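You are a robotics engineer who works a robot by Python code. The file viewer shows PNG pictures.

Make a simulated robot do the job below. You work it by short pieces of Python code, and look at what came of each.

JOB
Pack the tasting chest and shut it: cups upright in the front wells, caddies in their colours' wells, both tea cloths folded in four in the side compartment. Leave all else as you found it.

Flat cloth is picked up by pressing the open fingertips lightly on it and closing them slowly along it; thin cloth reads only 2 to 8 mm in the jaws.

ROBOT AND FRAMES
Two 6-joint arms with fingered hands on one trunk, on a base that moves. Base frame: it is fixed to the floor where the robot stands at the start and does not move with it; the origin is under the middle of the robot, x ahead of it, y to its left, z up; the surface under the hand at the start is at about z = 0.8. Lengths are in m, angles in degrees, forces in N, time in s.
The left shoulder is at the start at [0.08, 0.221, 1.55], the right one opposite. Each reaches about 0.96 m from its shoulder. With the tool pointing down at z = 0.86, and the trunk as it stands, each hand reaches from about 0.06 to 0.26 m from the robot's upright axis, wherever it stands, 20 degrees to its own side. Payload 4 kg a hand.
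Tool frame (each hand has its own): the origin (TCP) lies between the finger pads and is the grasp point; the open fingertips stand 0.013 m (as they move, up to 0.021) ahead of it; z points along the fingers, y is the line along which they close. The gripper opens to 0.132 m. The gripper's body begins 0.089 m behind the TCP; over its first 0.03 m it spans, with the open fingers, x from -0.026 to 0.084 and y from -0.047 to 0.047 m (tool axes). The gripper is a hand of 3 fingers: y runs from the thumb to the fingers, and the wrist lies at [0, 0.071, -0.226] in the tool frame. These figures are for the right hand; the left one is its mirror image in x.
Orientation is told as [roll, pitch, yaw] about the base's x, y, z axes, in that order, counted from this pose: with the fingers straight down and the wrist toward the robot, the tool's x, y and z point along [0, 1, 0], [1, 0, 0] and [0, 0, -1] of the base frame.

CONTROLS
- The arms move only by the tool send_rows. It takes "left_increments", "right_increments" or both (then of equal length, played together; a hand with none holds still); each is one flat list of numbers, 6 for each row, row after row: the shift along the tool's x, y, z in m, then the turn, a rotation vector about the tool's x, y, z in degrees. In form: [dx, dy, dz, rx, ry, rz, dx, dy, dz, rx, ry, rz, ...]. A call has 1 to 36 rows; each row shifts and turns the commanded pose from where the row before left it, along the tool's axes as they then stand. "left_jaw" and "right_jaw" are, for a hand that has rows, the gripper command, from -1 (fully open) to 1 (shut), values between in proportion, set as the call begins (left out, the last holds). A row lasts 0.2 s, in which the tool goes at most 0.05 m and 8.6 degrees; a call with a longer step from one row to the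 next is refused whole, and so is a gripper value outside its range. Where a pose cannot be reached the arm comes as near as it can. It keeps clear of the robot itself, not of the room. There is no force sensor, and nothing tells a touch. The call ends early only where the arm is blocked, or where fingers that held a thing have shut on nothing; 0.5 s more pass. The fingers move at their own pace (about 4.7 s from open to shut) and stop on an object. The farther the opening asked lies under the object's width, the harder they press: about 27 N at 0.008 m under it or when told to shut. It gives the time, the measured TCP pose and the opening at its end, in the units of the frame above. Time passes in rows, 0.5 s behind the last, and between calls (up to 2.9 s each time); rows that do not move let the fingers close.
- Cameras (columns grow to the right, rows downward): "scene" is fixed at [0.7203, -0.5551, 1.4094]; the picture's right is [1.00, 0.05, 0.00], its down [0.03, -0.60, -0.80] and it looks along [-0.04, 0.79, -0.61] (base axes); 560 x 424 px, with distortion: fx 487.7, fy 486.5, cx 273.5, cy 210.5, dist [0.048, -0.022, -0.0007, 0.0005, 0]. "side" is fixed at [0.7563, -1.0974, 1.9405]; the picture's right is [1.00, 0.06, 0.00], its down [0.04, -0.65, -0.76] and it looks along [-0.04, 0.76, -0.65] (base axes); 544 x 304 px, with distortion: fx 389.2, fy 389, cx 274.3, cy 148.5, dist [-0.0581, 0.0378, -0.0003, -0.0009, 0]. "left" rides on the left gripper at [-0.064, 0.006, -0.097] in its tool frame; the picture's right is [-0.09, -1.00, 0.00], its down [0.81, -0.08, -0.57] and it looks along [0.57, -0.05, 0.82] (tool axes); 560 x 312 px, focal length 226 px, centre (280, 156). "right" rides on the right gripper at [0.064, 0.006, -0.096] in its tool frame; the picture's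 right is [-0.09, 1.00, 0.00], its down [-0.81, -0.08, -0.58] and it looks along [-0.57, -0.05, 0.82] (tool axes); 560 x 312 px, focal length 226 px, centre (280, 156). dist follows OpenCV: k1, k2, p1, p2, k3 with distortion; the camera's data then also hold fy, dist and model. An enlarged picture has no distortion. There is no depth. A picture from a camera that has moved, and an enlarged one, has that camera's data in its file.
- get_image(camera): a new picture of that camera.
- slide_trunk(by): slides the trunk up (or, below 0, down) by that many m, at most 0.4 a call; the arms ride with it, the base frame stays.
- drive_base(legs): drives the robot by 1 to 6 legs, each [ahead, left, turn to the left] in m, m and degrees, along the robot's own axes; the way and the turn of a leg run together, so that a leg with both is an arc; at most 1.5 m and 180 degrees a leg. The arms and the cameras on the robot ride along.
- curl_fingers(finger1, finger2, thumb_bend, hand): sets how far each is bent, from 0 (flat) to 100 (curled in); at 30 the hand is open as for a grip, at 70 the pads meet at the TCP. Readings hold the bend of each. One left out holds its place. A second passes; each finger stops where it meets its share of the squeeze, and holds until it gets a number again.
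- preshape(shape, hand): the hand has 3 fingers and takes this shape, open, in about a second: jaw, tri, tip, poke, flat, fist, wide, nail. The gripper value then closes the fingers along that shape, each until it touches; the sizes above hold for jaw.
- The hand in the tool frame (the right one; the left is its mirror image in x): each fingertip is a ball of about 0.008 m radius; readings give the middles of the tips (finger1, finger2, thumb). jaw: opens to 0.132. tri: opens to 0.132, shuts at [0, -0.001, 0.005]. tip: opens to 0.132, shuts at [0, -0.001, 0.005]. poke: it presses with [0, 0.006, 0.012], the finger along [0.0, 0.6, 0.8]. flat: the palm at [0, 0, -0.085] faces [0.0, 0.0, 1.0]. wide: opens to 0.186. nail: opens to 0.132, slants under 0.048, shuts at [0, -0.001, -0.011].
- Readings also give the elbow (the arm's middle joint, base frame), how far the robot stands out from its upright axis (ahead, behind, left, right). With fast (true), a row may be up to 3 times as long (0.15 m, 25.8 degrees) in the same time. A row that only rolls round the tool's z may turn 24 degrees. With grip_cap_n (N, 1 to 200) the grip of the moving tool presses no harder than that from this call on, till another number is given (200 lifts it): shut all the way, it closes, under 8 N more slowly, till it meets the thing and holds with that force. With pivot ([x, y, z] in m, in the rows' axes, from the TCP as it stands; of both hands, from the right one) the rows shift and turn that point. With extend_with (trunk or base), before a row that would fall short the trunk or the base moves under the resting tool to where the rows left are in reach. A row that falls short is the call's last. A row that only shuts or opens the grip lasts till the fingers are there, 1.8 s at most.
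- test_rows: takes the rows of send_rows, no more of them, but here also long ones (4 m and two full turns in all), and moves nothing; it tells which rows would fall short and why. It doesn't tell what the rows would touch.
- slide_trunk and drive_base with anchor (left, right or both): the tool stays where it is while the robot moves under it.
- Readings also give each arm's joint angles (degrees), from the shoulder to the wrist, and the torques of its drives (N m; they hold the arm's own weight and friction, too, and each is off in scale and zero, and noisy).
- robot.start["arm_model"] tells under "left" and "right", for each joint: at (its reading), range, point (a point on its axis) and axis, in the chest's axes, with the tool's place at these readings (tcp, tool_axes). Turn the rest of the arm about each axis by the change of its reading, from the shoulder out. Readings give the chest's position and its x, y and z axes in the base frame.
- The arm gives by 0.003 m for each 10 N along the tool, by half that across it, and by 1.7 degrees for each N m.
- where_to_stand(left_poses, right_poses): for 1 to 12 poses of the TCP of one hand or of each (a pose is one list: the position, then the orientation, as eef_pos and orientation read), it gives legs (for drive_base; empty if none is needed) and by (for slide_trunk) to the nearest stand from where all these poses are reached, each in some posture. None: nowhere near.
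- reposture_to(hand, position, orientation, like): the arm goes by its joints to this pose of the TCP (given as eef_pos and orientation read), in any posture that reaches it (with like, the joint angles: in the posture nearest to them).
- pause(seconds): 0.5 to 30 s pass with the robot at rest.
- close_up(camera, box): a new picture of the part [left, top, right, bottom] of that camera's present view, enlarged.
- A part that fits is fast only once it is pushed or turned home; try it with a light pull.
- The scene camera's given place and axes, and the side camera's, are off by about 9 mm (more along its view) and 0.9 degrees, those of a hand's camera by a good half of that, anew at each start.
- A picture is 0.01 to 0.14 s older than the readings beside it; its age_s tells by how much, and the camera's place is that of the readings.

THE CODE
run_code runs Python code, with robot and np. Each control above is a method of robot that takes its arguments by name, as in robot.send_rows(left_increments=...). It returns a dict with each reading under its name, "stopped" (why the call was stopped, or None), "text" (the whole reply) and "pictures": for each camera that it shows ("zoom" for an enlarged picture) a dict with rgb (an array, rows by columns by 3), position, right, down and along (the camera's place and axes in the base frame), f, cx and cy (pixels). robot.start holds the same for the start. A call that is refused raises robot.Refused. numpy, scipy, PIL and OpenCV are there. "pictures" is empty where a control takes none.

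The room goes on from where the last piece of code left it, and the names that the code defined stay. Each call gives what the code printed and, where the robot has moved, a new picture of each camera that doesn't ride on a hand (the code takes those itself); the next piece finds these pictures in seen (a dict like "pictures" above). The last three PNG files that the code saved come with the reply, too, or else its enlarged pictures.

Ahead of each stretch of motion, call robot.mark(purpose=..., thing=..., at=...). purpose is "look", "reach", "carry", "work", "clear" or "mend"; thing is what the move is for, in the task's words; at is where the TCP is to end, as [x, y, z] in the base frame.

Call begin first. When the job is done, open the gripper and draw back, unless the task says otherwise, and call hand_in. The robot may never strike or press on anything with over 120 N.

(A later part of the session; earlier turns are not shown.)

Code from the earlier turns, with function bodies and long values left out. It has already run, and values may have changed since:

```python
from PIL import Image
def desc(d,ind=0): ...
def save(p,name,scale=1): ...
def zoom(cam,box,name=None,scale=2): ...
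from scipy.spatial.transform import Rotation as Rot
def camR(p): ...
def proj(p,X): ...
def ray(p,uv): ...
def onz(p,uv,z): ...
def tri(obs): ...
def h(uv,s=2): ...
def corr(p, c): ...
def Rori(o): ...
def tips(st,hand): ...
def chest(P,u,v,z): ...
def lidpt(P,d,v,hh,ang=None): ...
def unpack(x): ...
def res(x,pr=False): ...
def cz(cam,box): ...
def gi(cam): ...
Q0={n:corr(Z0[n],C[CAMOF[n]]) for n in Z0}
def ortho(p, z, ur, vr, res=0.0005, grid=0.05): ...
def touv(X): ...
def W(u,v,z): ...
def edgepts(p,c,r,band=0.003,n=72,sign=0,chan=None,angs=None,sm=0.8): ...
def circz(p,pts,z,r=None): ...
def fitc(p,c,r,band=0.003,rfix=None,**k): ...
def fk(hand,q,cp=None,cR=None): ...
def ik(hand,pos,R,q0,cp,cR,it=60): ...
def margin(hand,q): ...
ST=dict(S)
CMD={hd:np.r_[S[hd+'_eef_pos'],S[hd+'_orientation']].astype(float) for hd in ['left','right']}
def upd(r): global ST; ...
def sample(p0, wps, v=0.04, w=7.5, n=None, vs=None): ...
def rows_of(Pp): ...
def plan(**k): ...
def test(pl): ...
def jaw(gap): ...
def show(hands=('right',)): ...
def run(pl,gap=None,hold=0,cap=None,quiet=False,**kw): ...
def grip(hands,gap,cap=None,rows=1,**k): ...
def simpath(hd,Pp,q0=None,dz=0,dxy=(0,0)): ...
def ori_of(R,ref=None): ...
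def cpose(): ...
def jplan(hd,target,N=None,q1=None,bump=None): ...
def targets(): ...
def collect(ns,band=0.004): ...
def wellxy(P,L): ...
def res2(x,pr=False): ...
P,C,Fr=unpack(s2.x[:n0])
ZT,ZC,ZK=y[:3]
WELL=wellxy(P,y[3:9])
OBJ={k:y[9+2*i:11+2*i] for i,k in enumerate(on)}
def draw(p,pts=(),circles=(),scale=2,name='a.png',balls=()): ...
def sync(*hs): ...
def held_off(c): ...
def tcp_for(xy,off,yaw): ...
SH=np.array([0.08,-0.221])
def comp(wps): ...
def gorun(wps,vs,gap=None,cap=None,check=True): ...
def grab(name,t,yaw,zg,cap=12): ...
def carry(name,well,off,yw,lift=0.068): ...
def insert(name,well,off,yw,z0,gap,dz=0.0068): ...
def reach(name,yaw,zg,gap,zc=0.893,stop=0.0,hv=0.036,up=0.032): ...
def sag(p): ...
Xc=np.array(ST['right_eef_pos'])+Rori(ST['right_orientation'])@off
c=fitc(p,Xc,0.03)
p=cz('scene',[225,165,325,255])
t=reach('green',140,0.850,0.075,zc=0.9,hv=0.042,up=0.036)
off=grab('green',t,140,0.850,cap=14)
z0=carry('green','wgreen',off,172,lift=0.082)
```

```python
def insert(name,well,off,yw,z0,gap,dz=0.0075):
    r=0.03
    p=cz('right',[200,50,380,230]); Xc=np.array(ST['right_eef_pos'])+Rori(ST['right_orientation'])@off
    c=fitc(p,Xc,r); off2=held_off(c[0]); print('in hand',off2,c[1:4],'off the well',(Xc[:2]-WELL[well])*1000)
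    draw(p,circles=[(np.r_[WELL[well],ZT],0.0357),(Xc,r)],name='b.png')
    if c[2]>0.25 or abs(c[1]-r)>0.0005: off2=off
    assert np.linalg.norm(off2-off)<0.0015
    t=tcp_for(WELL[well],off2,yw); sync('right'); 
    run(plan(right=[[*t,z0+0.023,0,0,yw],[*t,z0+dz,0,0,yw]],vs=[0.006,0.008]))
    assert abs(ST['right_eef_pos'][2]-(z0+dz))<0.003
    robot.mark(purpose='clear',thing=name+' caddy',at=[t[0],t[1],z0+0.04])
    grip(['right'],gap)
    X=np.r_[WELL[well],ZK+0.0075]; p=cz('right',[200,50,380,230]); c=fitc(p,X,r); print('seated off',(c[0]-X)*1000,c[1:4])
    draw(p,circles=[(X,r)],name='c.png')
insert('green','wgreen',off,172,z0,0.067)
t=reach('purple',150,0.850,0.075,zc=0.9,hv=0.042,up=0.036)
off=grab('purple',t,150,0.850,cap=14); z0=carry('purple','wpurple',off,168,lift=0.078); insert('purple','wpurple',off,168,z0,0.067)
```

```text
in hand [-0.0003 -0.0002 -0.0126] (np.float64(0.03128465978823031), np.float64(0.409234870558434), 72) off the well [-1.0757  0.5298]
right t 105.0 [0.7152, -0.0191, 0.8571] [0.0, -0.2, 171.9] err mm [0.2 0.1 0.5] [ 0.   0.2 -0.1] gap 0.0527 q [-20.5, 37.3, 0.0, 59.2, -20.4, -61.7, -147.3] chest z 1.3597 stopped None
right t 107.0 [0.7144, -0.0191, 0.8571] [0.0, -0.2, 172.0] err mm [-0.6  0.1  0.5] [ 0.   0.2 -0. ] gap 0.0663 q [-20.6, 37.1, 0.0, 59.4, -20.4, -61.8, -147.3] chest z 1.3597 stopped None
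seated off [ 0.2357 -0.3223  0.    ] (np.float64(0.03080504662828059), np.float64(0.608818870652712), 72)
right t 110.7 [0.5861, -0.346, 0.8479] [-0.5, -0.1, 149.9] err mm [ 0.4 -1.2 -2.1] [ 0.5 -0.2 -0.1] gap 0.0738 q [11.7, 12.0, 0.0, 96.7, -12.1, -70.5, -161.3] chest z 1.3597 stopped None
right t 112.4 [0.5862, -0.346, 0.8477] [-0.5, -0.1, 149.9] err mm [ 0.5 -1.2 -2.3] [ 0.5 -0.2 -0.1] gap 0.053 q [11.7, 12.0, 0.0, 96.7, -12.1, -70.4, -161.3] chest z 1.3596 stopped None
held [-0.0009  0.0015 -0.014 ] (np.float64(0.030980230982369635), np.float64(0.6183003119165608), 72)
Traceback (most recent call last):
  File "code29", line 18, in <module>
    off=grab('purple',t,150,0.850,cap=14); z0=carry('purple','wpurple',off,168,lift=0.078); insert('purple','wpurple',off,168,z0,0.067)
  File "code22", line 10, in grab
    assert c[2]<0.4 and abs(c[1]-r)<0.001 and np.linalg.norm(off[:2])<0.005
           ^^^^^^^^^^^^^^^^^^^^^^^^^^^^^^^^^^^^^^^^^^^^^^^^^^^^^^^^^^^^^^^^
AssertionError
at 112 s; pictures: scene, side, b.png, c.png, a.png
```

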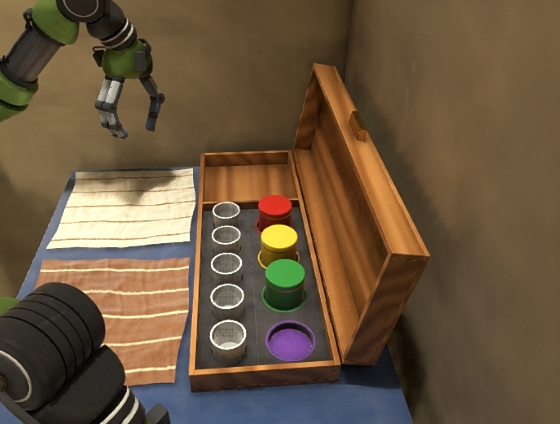

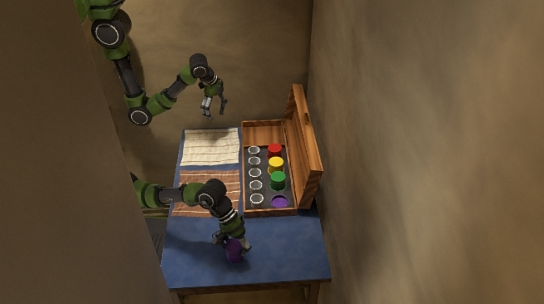

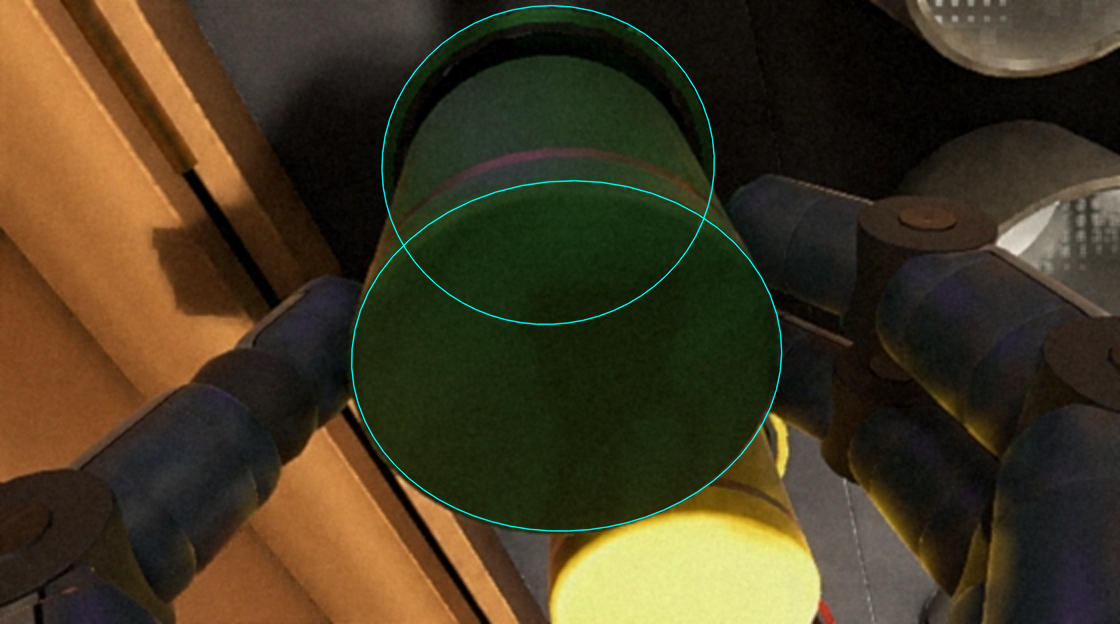

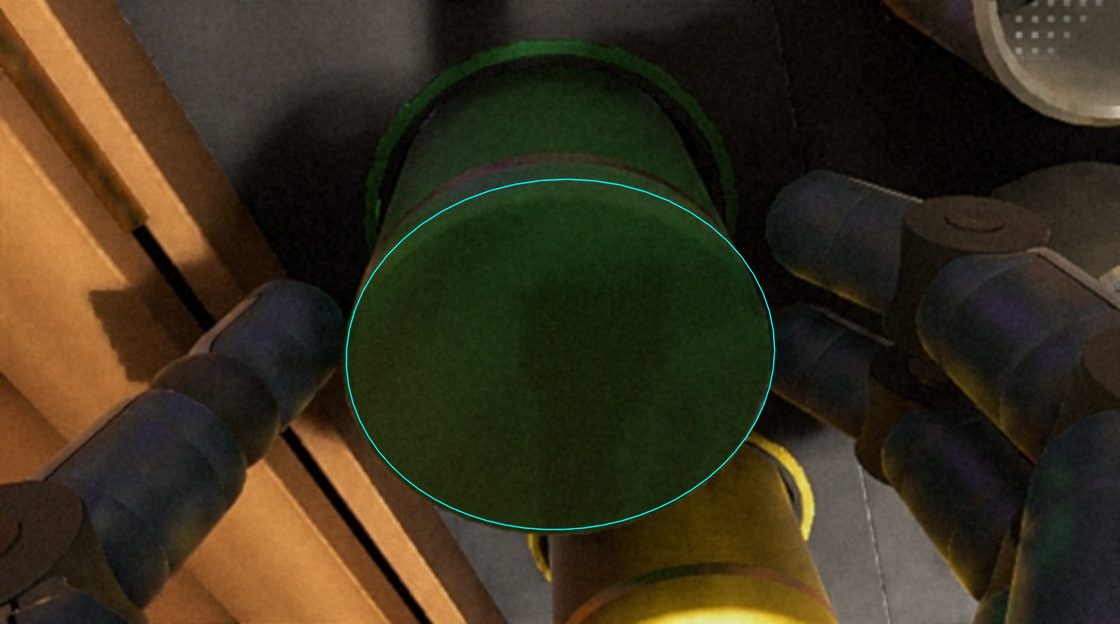

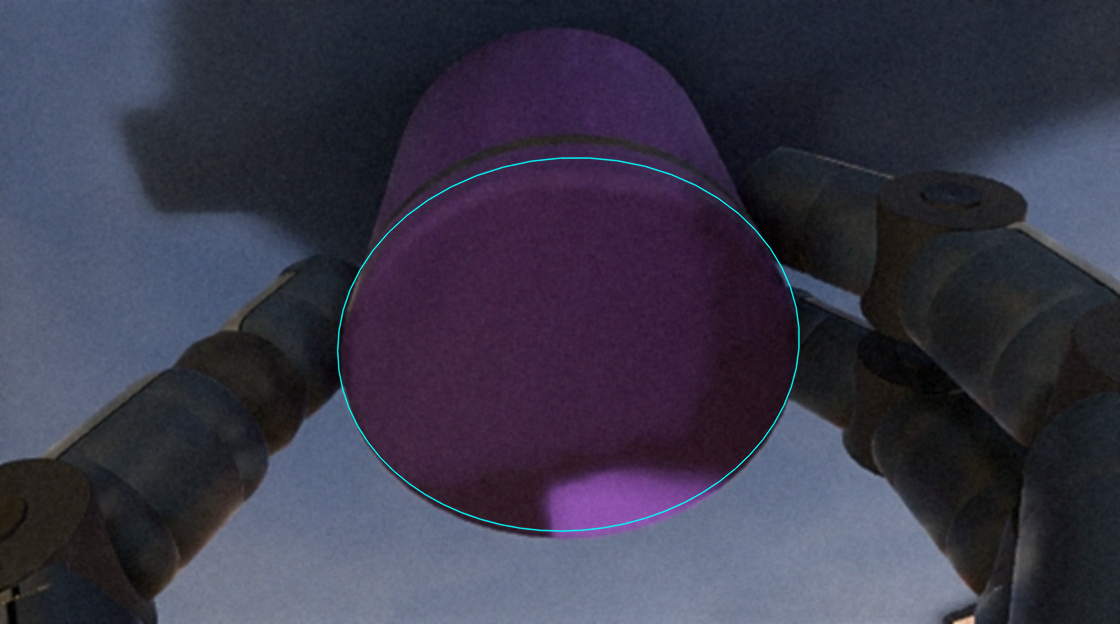

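```python
Q0['Sw2']=cz('scene',[35,150,215,285]); Q0['tab']=cz('scene',[330,95,390,150])
off=np.array([-0.0017,0.0015,-0.014])
z0=carry('purple','wpurple',off,168,lift=0.078); insert('purple','wpurple',off,168,z0,0.067)
```

```text
right t 116.1 [0.7264, -0.1048, 0.8743] [0.4, 0.0, 168.2] err mm [-0.6  1.2 -1.4] [-0.4  0.1  0.2] gap 0.053 q [-12.9, 35.1, 0.0, 65.8, -17.6, -64.6, -153.1] chest z 1.3596 stopped None
in hand [-0.0009  0.002  -0.014 ] (np.float64(0.030776329304672743), np.float64(0.4762586200429287), 72) off the well [-0.5513  1.3021]
right t 117.2 [0.7269, -0.106, 0.8564] [0.0, -0.2, 167.8] err mm [-0.1  0.   1.2] [ 0.   0.2 -0.2] gap 0.053 q [-12.6, 35.0, 0.0, 63.0, -17.7, -61.9, -151.8] chest z 1.3597 stopped None
right t 118.5 [0.7269, -0.1062, 0.8559] [0.0, -0.2, 167.8] err mm [-0.1 -0.2  0.7] [ 0.   0.2 -0.2] gap 0.066 q [-12.6, 35.0, 0.0, 62.9, -17.7, -61.8, -151.8] chest z 1.3597 stopped None
seated off [ 0.0412 -0.0999  0.    ] (np.float64(0.03151203988401576), np.float64(0.5314266628787743), 71)
at 118 s; pictures: scene, side, b.png, c.png
```

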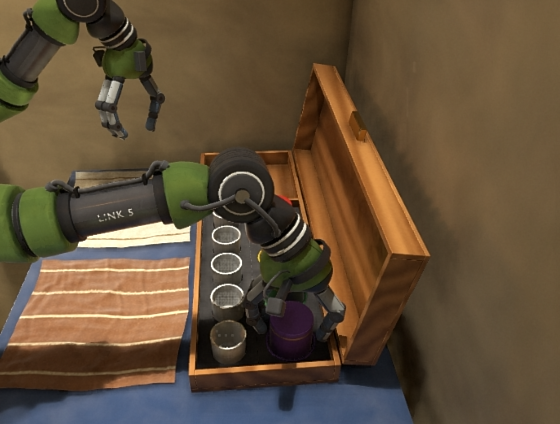

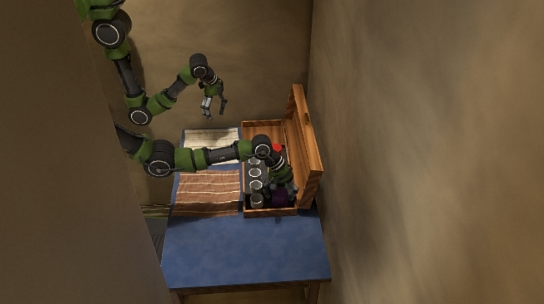

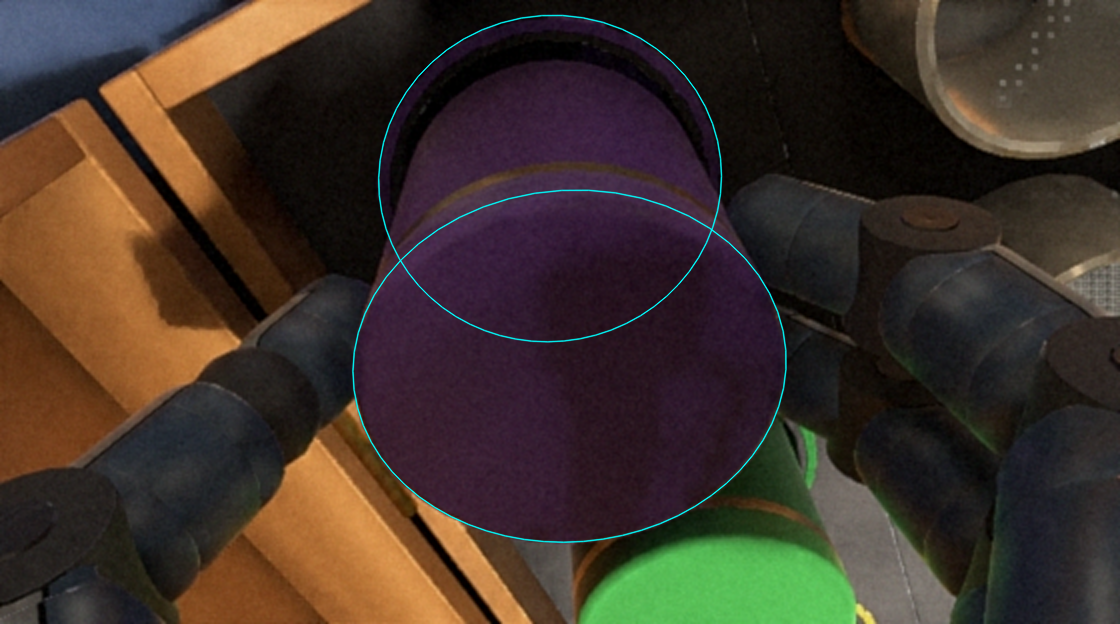

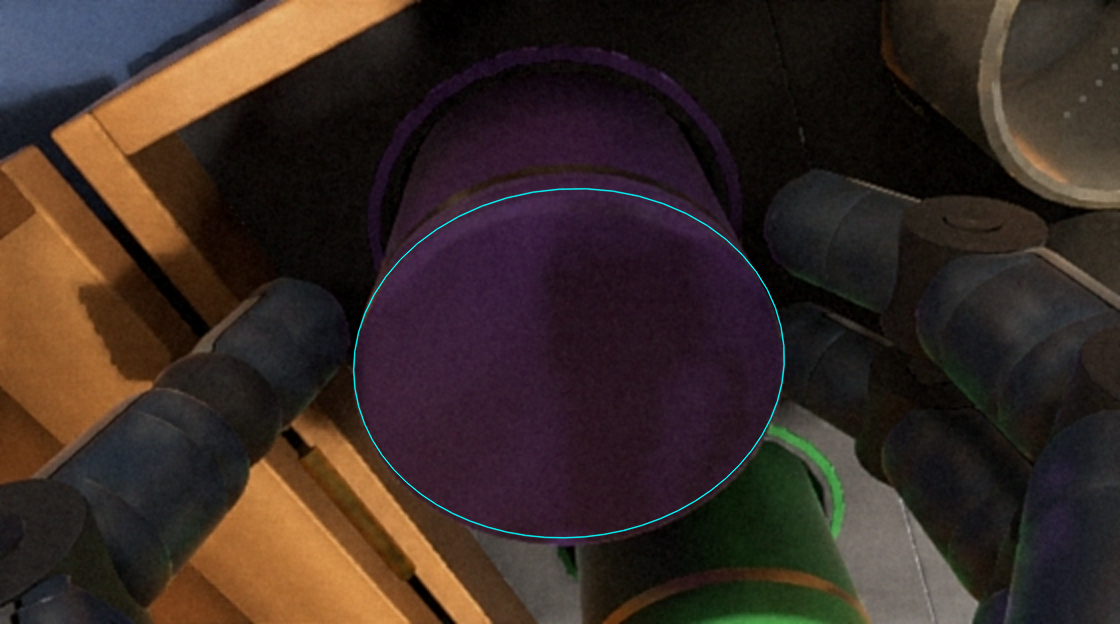

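```python
YC=np.degrees(P['yaw'])
def cp_(u,v,z,psi,roll=0,pitch=0):
    # pose from chest-frame numbers; roll, pitch about the chest's u, v axes
    R=Rot.from_euler('z',YC,degrees=True).as_matrix()@Rot.from_euler('xy',[roll,pitch],degrees=True).as_matrix()@Rori([0,0,psi])
    return np.r_[W(u,v,z),ori_of(R,[0,0,psi+YC])]
Q0['Sb2']=cz('scene',[0,240,215,400])
a=ortho(Q0['Sw2'],0.803,(-0.32,0.03),(0.285,0.60),0.0005); b=ortho(Q0['Sb2'],0.803,(-0.32,0.03),(-0.02,0.285),0.0005)
Image.fromarray(np.hstack([a,b])).save('a.png')
cases={
'R brown':('right',[cp_(-0.143,0.06,0.815,172),cp_(-0.143,0.06,0.96,172),cp_(-0.21,0.06,0.95,172),cp_(-0.09,0.06,0.82,172)]),
'L brown':('left',[cp_(-0.143,0.23,0.815,-180),cp_(-0.143,0.23,0.96,-180),cp_(-0.21,0.23,0.95,-180),cp_(-0.09,0.23,0.82,-180)]),
'R white':('right',[cp_(-0.143,0.34,0.815,180),cp_(-0.143,0.34,0.96,180),cp_(-0.21,0.28,0.95,180),cp_(-0.09,0.28,0.82,180)]),
'L white':('left',[cp_(-0.143,0.505,0.815,-165),cp_(-0.143,0.505,0.96,-165),cp_(-0.21,0.445,0.95,-175),cp_(-0.09,0.445,0.82,-175)]),
'L 2nd b':('left',[cp_(-0.15,0.145,0.815,-90),cp_(-0.15,0.145,0.96,-90)]),
'L 2nd w':('left',[cp_(-0.15,0.37,0.815,-90),cp_(-0.15,0.37,0.96,-90)]),
'R 2nd b':('right',[cp_(-0.15,0.145,0.815,90),cp_(-0.15,0.145,0.96,90)]),
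'R 2nd w':('right',[cp_(-0.15,0.37,0.815,90),cp_(-0.15,0.37,0.96,90)]),
'L lay v':('left',[cp_(0.1,0.39,0.97,-90),cp_(0.1,0.51,0.825,-90)]),
'L lay u':('left',[cp_(0.02,0.464,0.97,-165),cp_(0.14,0.464,0.825,-165)]),
'R lay u':('right',[cp_(0.02,0.464,0.97,180),cp_(0.14,0.464,0.825,180)]),
}
for dz in [0,0.07,0.13,0.19]:
    print('trunk',dz)
    for k,(hd,ps) in cases.items():
        sm=simpath(hd,[p for p in ps for _ in range(2)],dz=dz)[1::2]; print('  ',k,[int(r[-2]) if r[-1]<1 else 'X%d'%r[-1] for r in sm],sm[0,:7].round(0))
```

```text
trunk 0
   R brown [8, 3, 4, 6] [ -15.  -11.    0.  116.  -11.  -67. -164.]
   L brown [35, 15, 12, 30] [ -36.   -6.    0.  111.  -27.  -77. -136.]
   R white [37, 19, 16, 27] [ -53.    9.    0.   95.  -28.  -75. -134.]
   L white [3, 0, 'X30', 3] [  12.  -20.    0.  124.   -8.  -65. -169.]
   L 2nd b ['X101', 'X239'] [ -45.   19.    0.   82.  -31. -115.  -52.]
   L 2nd w ['X36', 'X163'] [ -21.   -4.    0.  110.  -41. -115.  -78.]
   R 2nd b ['X21', 'X138'] [ -35.    5.    0.  100.  -41. -115.  -79.]
   R 2nd w ['X57', 'X189'] [ -56.   28.    0.   68.  -31. -115.  -53.]
   L lay v ['X25', 18] [  -7.   36.    0.   79.  -45. -115.  -97.]
   L lay u [5, 11] [   5.   13.    0.  117.  -12.  -92. -166.]
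   R lay u [33, 'X79'] [ -51.   47.    0.   60.  -27.  -77. -138.]
trunk 0.07
   R brown [10, 5, 8, 9] [ -15.  -11.    0.  105.  -12.  -56. -161.]
   L brown [41, 25, 20, 35] [ -36.   -6.    0.  100.  -29.  -66. -131.]
   R white [43, 28, 27, 32] [ -53.    8.    0.   84.  -30.  -65. -128.]
   L white [5, 1, 5, 4] [  12.  -21.    0.  113.   -9.  -53. -167.]
   L 2nd b ['X26', 'X178'] [ -44.   19.    0.   69.  -27. -115.  -45.]
   L 2nd w [3, 'X103'] [ -21.   -5.    0.   99.  -37. -111.  -70.]
   R 2nd b [5, 'X84'] [ -35.    5.    0.   88.  -37. -109.  -71.]
   R 2nd w [2, 'X129'] [ -56.   29.    0.   53.  -28. -112.  -46.]
   L lay v [3, 27] [  -7.   33.    0.   72.  -42. -112.  -89.]
   L lay u [8, 15] [   5.    8.    0.  110.  -12.  -80. -164.]
   R lay u [38, 'X102'] [ -51.   45.    0.   51.  -28.  -68. -133.]
trunk 0.13
   R brown [13, 7, 10, 11] [ -15.  -10.    0.   94.  -14.  -46. -158.]
   L brown [47, 33, 28, 41] [ -36.   -5.    0.   89.  -32.  -58. -125.]
   R white [50, 36, 35, 38] [ -53.   10.    0.   72.  -33.  -56. -122.]
   L white [7, 3, 8, 6] [  12.  -19.    0.  102.  -10.  -43. -165.]
   L 2nd b [6, 'X117'] [ -44.   22.    0.   55.  -25. -108.  -39.]
   L 2nd w [11, 'X49'] [ -21.   -4.    0.   88.  -35. -103.  -64.]
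   R 2nd b [14, 'X34'] [ -35.    6.    0.   77.  -36. -101.  -65.]
   R 2nd w [16, 'X72'] [-56.  36.   0.  31. -26. -98. -38.]
   L lay v [10, 29] [  -7.   32.    0.   64.  -40. -105.  -83.]
   L lay u [10, 20] [   5.    6.    0.  103.  -12.  -71. -162.]
   R lay u [36, 'X147'] [ -51.   47.    0.   38.  -31.  -58. -127.]
trunk 0.19
   R brown [17, 9, 12, 15] [ -15.   -7.    0.   81.  -17.  -36. -154.]
   L brown [54, 39, 37, 48] [ -36.   -2.    0.   76.  -37.  -49. -117.]
   R white [53, 41, 42, 46] [ -53.   14.    0.   56.  -39.  -46. -113.]
   L white [10, 4, 10, 9] [  12.  -16.    0.   89.  -12.  -34. -161.]
   L 2nd b [22, 'X53'] [-44.  31.   0.  28. -23. -93. -32.]
   L 2nd w [20, 0] [-21.  -1.   0.  74. -34. -94. -57.]
   R 2nd b [23, 2] [-35.  10.   0.  61. -35. -92. -58.]
   R 2nd w ['X31', 'X9'] [-56.  37.   0.  22. -24. -90. -35.]
   L lay v [18, 'X31'] [ -7.  34.   0.  52. -39. -96. -76.]
   L lay u [12, 'X10'] [   5.    4.    0.   95.  -13.  -61. -159.]
   R lay u ['X17', 'X184'] [ -51.   52.    0.   18.  -37.  -45. -117.]
at 118 s; pictures: a.png
```

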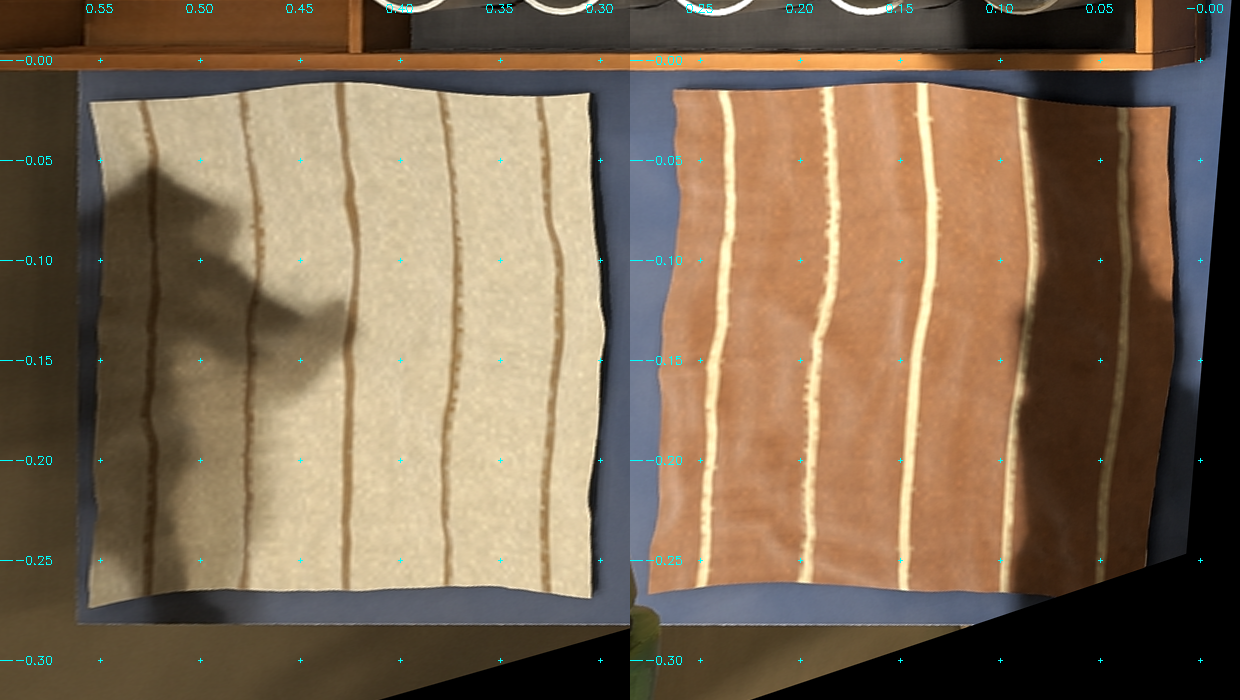

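```python
for dz in [0.07,0.10,0.12,0.14]:
    print('trunk',dz)
    for k,(hd,ps) in {
      'L2 -115':('left',[cp_(-0.15,0.145,z,a) for z,a in [(0.815,-115),(0.86,-115),(0.9,-115),(0.9,-125),(0.96,-125),(0.96,-140)]]),
      'L2 -120':('left',[cp_(-0.15,0.145,z,a) for z,a in [(0.815,-120),(0.86,-120),(0.9,-120),(0.96,-135)]]),
      'L lay1':('left',[cp_(-0.18,0.245,0.95,-200),cp_(-0.064,0.194,0.82,-200),cp_(-0.064,0.194,0.82,-205)]),
      'R lay1':('right',[cp_(-0.25,0.09,0.95,150),cp_(-0.136,0.04,0.82,155)]),
      'L2 w':('left',[cp_(-0.15,0.37,z,a) for z,a in [(0.815,-110),(0.9,-110),(0.96,-110),(0.96,-120)]]),
      'L comp':('left',[cp_(0.02,0.464,0.97,-165),cp_(0.14,0.464,0.825,-165),cp_(0.14,0.464,0.825,-170)]),
    }.items():
        sm=simpath(hd,[p for p in ps for _ in range(2)],dz=dz)[1::2]; print('  ',k,[int(r[-2]) if r[-1]<1 else 'X%d'%r[-1] for r in sm],sm[0,:7].round(0))
def azline(n,uvs):
    az=[np.arctan2(*ray(Q0[n],h(uv))[1][1::-1]) for uv in uvs]; a=np.mean(az); return Q0[n]['position'][:2],np.array([-np.sin(a),np.cos(a)]),np.degrees(az)
Ls=[azline('C2',[(773,5),(757,200)]),azline('A2',[(523,60),(505,225)]),azline('L',[(447,500),(378,583)])]
X=np.linalg.lstsq(np.array([l[1] for l in Ls]),np.array([l[0]@l[1] for l in Ls]),rcond=None)[0]; print(X,touv(X),[l[2] for l in Ls],[(X-l[0])@l[1] for l in Ls])
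print([touv(onz(Q0['S5'],h(uv),0.1)) for uv in [(365,191),(640,177)]])
im=np.asarray(Q0['La']['rgb']).astype(float); Image.fromarray(np.clip((im/255)**0.7*330,0,255).astype(np.uint8)).resize((1120,624),Image.LANCZOS).save('a.png')
```

```text
trunk 0.07
   L2 -115 [6, 0, 'X30', 0, 'X40', 2] [ -46.   15.    0.   75.  -36. -108.  -67.]
   L2 -120 [9, 3, 'X12', 'X2'] [ -47.   14.    0.   76.  -37. -106.  -71.]
   L lay1 [12, 12, 6] [ -35.  -11.    0.  128.  -15.  -80. -159.]
   R lay1 [11, 28] [ -32.  -21.    0.  136.  -32.  -89. -132.]
   L2 w [15, 4, 'X19', 3] [ -22.   -8.    0.  102.  -40. -100.  -85.]
   L comp [8, 15, 7] [   5.    8.    0.  110.  -12.  -80. -164.]
trunk 0.1
   L2 -115 [10, 4, 'X5', 4, 'X17', 5] [ -46.   16.    0.   69.  -35. -104.  -64.]
   L2 -120 [13, 7, 1, 3] [ -47.   15.    0.   70.  -37. -102.  -68.]
   L lay1 [14, 14, 7] [ -35.  -12.    0.  124.  -15.  -74. -158.]
   R lay1 [15, 31] [ -32.  -22.    0.  132.  -32.  -84. -129.]
   L2 w [19, 8, 0, 6] [-22.  -8.   0.  97. -39. -96. -82.]
   L comp [9, 17, 9] [   5.    7.    0.  107.  -12.  -76. -163.]
trunk 0.12
   L2 -115 [14, 7, 1, 7, 'X2', 8] [ -46.   17.    0.   64.  -35. -101.  -61.]
   L2 -120 [16, 9, 4, 5] [-47.  16.   0.  66. -36. -99. -65.]
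   L lay1 [15, 15, 7] [ -35.  -13.    0.  121.  -16.  -71. -157.]
   R lay1 [18, 32] [ -32.  -23.    0.  129.  -32.  -81. -127.]
   L2 w [21, 10, 3, 9] [-22.  -7.   0.  93. -39. -93. -80.]
   L comp [9, 19, 10] [   5.    6.    0.  105.  -12.  -72. -162.]
trunk 0.14
   L2 -115 [17, 10, 4, 9, 2, 10] [-46.  18.   0.  59. -34. -98. -59.]
   L2 -120 [19, 12, 7, 7] [-47.  17.   0.  60. -36. -95. -63.]
   L lay1 [16, 16, 8] [ -35.  -13.    0.  118.  -16.  -68. -156.]
   R lay1 [21, 34] [ -32.  -23.    0.  126.  -32.  -78. -125.]
   L2 w [24, 13, 5, 12] [-22.  -7.   0.  89. -39. -91. -77.]
   L comp [10, 21, 12] [   5.    5.    0.  102.  -12.  -69. -161.]
[0.8255 0.4693] [0.3167 0.612 ] [array([87.4951, 87.5417]), array([83.8098, 83.8221]), array([65.8744, 65.9922])] [np.float64(-0.0004548138087027811), np.float64(0.0005448889732526491), np.float64(-9.564529586143859e-05)]
[array([-0.6603,  0.7192]), array([-0.4795,  0.7185])]
at 118 s; pictures: a.png
```

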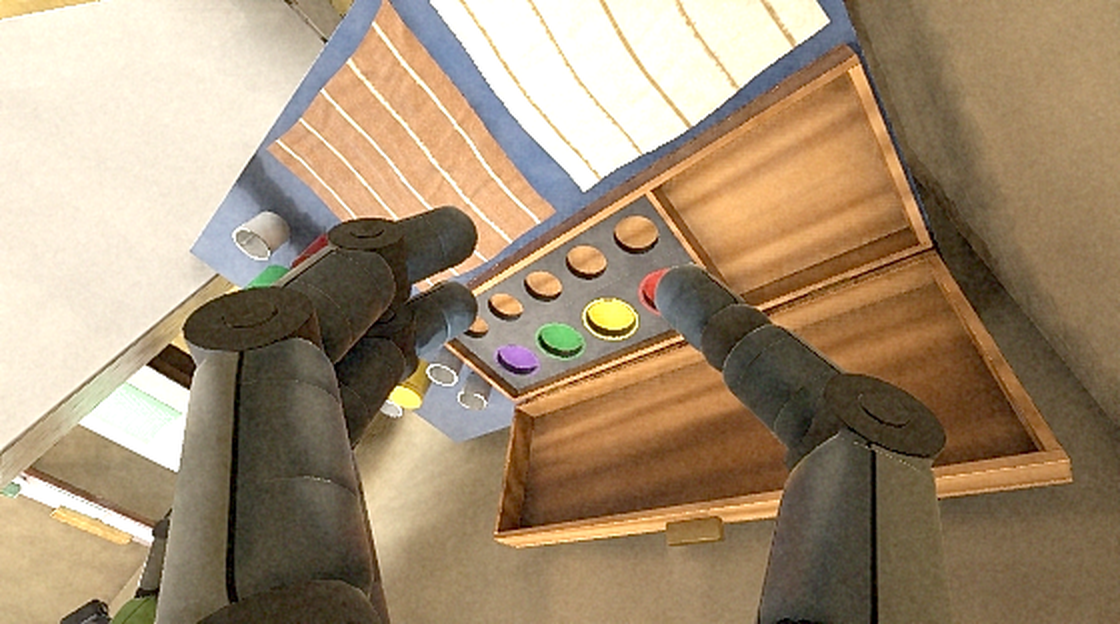

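```python
robot.mark(purpose='clear',thing='purple caddy',at=[0.727,-0.106,0.986])
upd(robot.slide_trunk(by=0.13)); 
for hd in CMD: CMD[hd][2]+=0.13
sync('left','right'); show(('left','right'))
def pinchpose(u,v,z,psi,tilt=1.0):
    # slight lean so that the thumb, which ends 1 mm short of the fingers, lands with them
    p=cp_(u,v,z,psi); R=Rori(p[3:])@Rot.from_euler('x',-tilt,degrees=True).as_matrix(); return np.r_[p[:3],ori_of(R,p[3:])]
pp=pinchpose(0,0,0.8,170); print(np.array([[0,0.033,0.005],[0,-0.033,0.004]])@Rori(pp[3:]).T)
RB=(-0.1455,0.056); LB=(-0.1385,0.226)
pl=plan(right=[cp_(-0.03,0.056,0.94,166),pinchpose(*RB,0.865,170),pinchpose(*RB,0.83,170)],left=[cp_(-0.125,0.29,0.95,-170),pinchpose(*LB,0.865,-180),pinchpose(*LB,0.83,-180)],vs=[0.047,0.04,0.02])
for hd in pl: sm=simpath(hd,pl[hd]); print(hd,sm[:,-2].round(0),sm[:,-1].max())
tt=test(pl); print(tt)
if tt.startswith('every'):
    robot.mark(purpose='reach',thing='brown tea cloth',at=pl['right'][-1][:3].tolist())
    run(pl,gap=0.05)
    print(tips(ST,'right'),tips(ST,'left'),ST['right_joint torques'],ST['left_joint torques'])
    draw(gi('right'),name='a.png'); draw(gi('left'),name='b.png'); draw(cz('scene',[0,220,230,400]),name='c.png')
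```

```text
left t 120.6 [0.4272, 0.2451, 1.0951] [9.1, -11.2, -128.1] err mm [0. 0. 0.] [0. 0. 0.] gap 0.0499 q [4.8, -0.9, 0.0, 135.8, -16.6, -108.2, -137.8] chest z 1.4894 stopped None
right t 120.6 [0.7269, -0.106, 0.9848] [0.0, -0.2, 167.8] err mm [0. 0. 0.] [0. 0. 0.] gap 0.066 q [-12.6, 35.0, 0.0, 62.7, -17.8, -61.6, -151.8] chest z 1.4894 stopped None
[[-0.0331  0.0012 -0.0044]
 [ 0.0329 -0.0012 -0.0046]]
left [ 7. 11. 16. 19. 22. 26. 31. 36. 39. 40. 42. 44. 45.] 0.16593663559442084
right [21. 19. 17. 15. 14. 13. 13. 12. 12. 12. 13. 14. 14.] 0.17282074999088343
every row is in reach
left fingertips at the last pose, as now bent (base frame): [[0.395, 0.032, 0.825], [0.398, 0.009, 0.825], [0.463, 0.03, 0.826]]
right fingertips at the last pose, as now bent (base frame): [[0.403, -0.156, 0.825], [0.404, -0.132, 0.824], [0.486, -0.147, 0.825]]
left t 124.1 [0.4292, 0.0253, 0.8301] [0.0, -0.9, -171.8] err mm [1.8 0.6 0.1] [ 0.  -0.1  0.3] gap 0.0499 q [-36.1, -4.5, 0.0, 91.6, -30.4, -60.6, -126.9] chest z 1.4894 stopped None
right t 124.1 [0.4444, -0.1455, 0.8303] [0.1, -0.8, 178.0] err mm [ 0.7 -0.8  0.3] [-0.1 -0.2  0.1] gap 0.0505 q [-14.8, -10.9, 0.0, 97.8, -13.9, -49.7, -157.8] chest z 1.4894 stopped None
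[[ 0.4113 -0.1559  0.826 ]
 [ 0.412  -0.132   0.8243]
 [ 0.4784 -0.1471  0.8259]] [[0.3944 0.0327 0.8248]
 [0.3991 0.0087 0.8249]
 [0.4626 0.03   0.8257]] [1.9, 3.3, -0.1, 6.78, -0.11, 0.45, -0.03] [0.92, 6.89, 1.18, 8.55, -0.37, 0.51, 0.33]
at 124 s; pictures: scene, side, a.png, b.png, c.png
```

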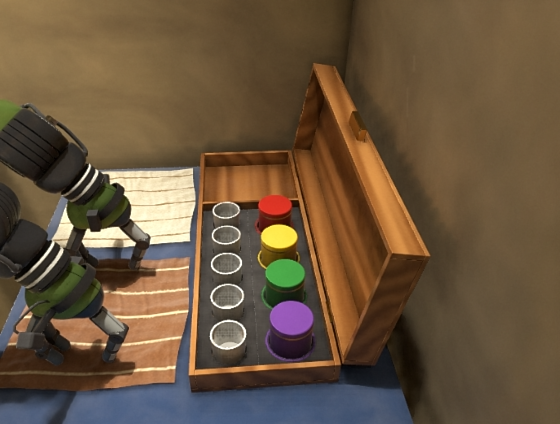

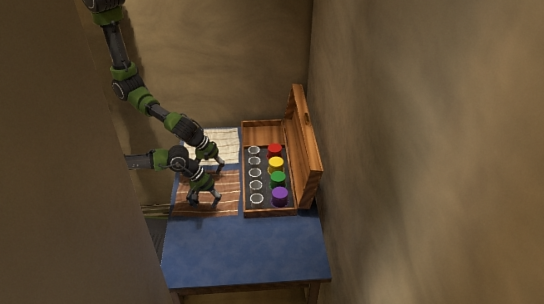

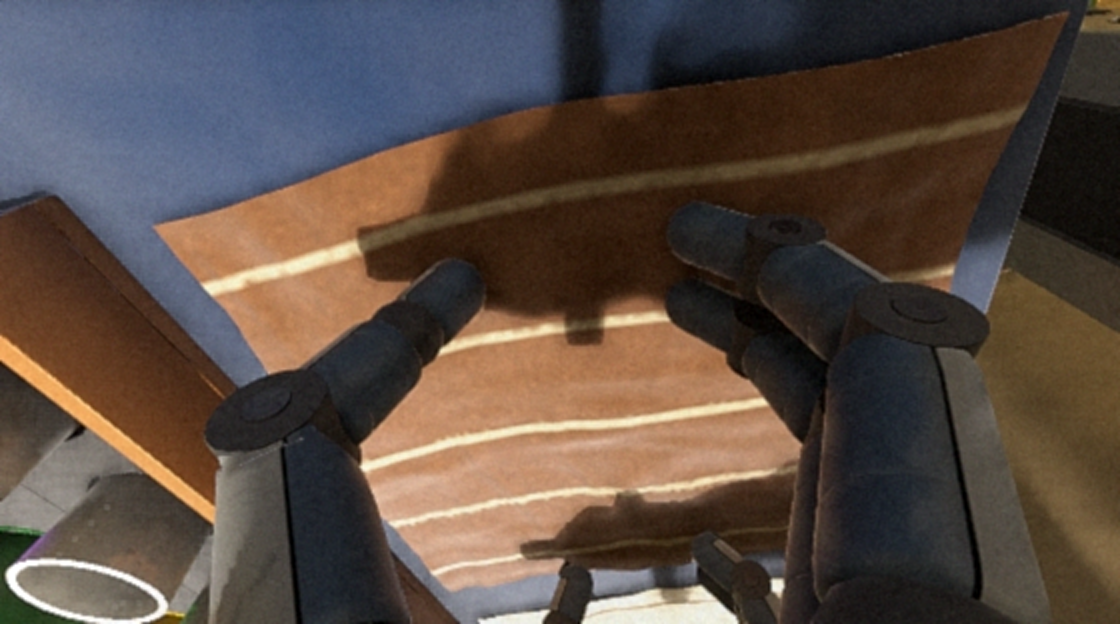

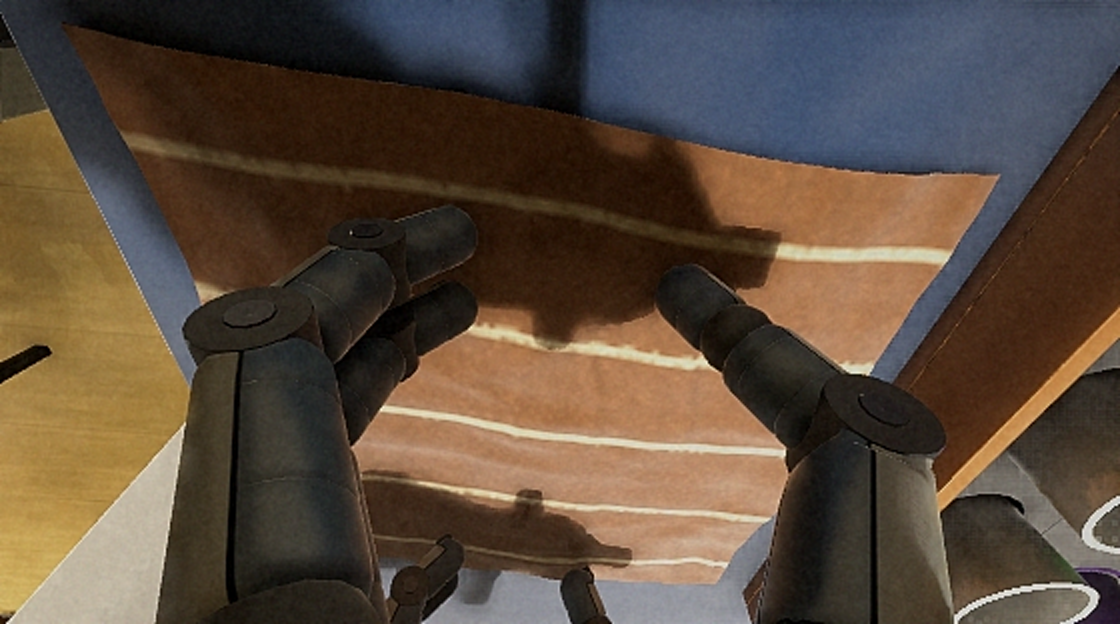

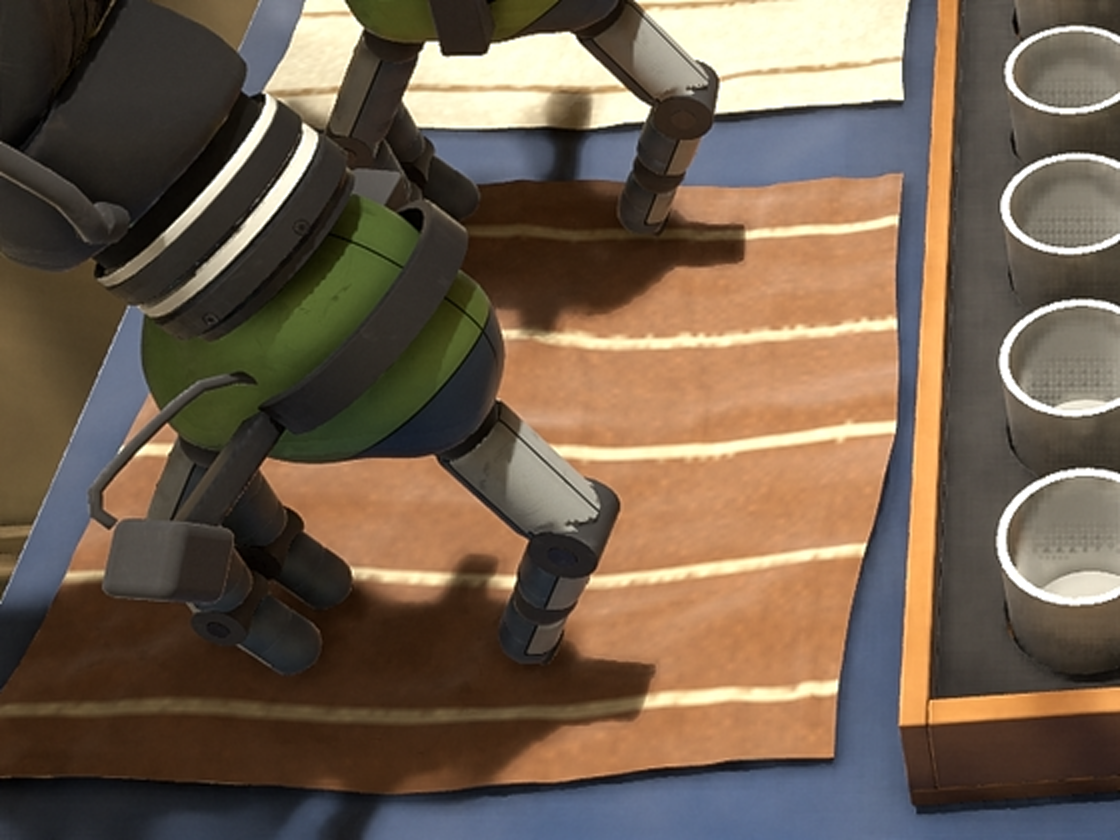

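```python
sync('left','right')
robot.mark(purpose='work',thing='brown tea cloth',at=pinchpose(*RB,0.8135,170)[:3].tolist())
run(plan(right=[pinchpose(*RB,0.8135,170)],left=[pinchpose(*LB,0.8135,-180)],v=0.006))
print(tips(ST,'right'),tips(ST,'left'),ST['right_joint torques'],ST['left_joint torques'])
draw(cz('scene',[30,310,150,400]),name='c.png')
```

```text
left t 125.3 [0.4276, 0.0247, 0.8148] [0.0, -0.9, -172.3] err mm [0.2 0.  1.3] [ 0.  -0.1 -0.2] gap 0.0499 q [-36.3, -4.2, 0.0, 88.6, -31.1, -58.2, -125.5] chest z 1.4896 stopped None
right t 125.3 [0.4437, -0.1441, 0.8146] [0.1, -0.8, 178.0] err mm [-0.   0.6  1.1] [-0.1 -0.2  0.1] gap 0.0505 q [-15.1, -10.5, 0.0, 94.7, -14.8, -47.1, -156.5] chest z 1.4896 stopped None
[[ 0.4106 -0.1545  0.8103]
 [ 0.4116 -0.131   0.81  ]
 [ 0.4777 -0.1457  0.8102]] [[0.3929 0.0324 0.8095]
 [0.3973 0.0084 0.8096]
 [0.461  0.0291 0.8104]] [2.32, 3.29, -0.62, 4.91, 0.42, 0.53, -0.01] [-0.34, 6.61, 0.61, 7.51, -0.15, 0.57, 0.44]
at 125 s; pictures: scene, side, c.png
```

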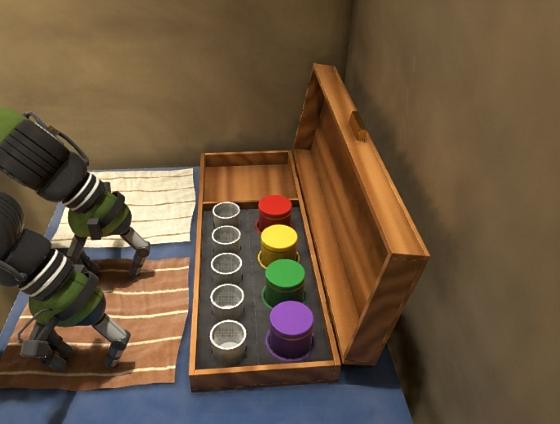

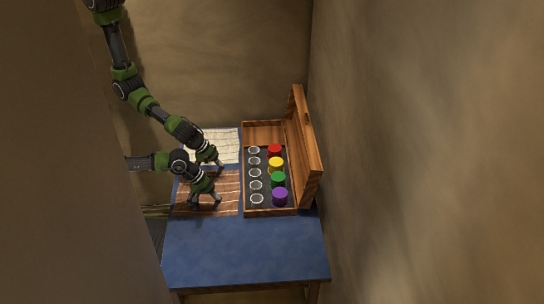

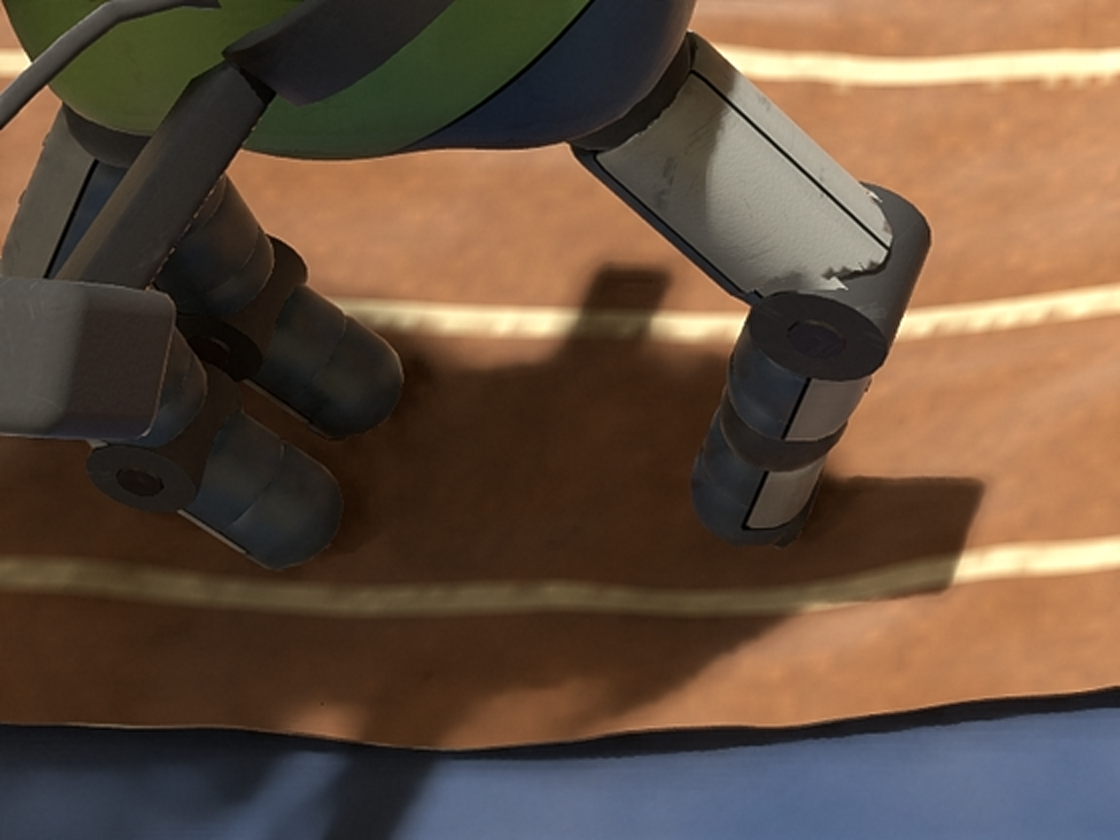

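```python
def closeon(hands,dz=-0.0007,rows=8,cap=15):
    pl={}
    for hd in hands:
        a=CMD[hd].copy(); b=a.copy(); b[2]+=dz; pl[hd]=np.array([a]+[b]*rows)
    return run(pl,gap=0.0,cap=cap)
closeon(['left','right'],rows=9)
print(ST['right_fingertips'],ST['left_fingertips'],ST['right_bend'],ST['left_bend'])
draw(gi('right'),name='a.png'); draw(gi('left'),name='b.png'); draw(cz('scene',[0,220,230,400]),name='c.png')
```

```text
left t 130.1 [0.4277, 0.0244, 0.8134] [-0.1, -0.9, -172.3] err mm [ 0.3 -0.3  0.6] [ 0.1 -0.1 -0.2] gap 0.0028 q [-36.2, -4.1, 0.0, 88.3, -31.1, -58.0, -125.6] chest z 1.4894 stopped None
right t 130.1 [0.4456, -0.1431, 0.8156] [0.0, -0.5, 178.0] err mm [1.9 1.6 2.8] [-0.  -0.5  0.1] gap 0.0 q [-15.2, -10.3, 0.0, 94.7, -14.9, -47.1, -156.4] chest z 1.4894 stopped None
[[0.0114, 0.0023, 0.0057], [-0.0121, 0.002, 0.0054], [-0.0008, -0.01, 0.0055]] [[-0.0124, -0.004, 0.0032], [0.0121, -0.0039, 0.0032], [0.0004, -0.0135, 0.0019]] [72.0, 72.0, 70.0] [75.0, 75.0, 65.0]
at 130 s; pictures: scene, side, a.png, b.png, c.png
```

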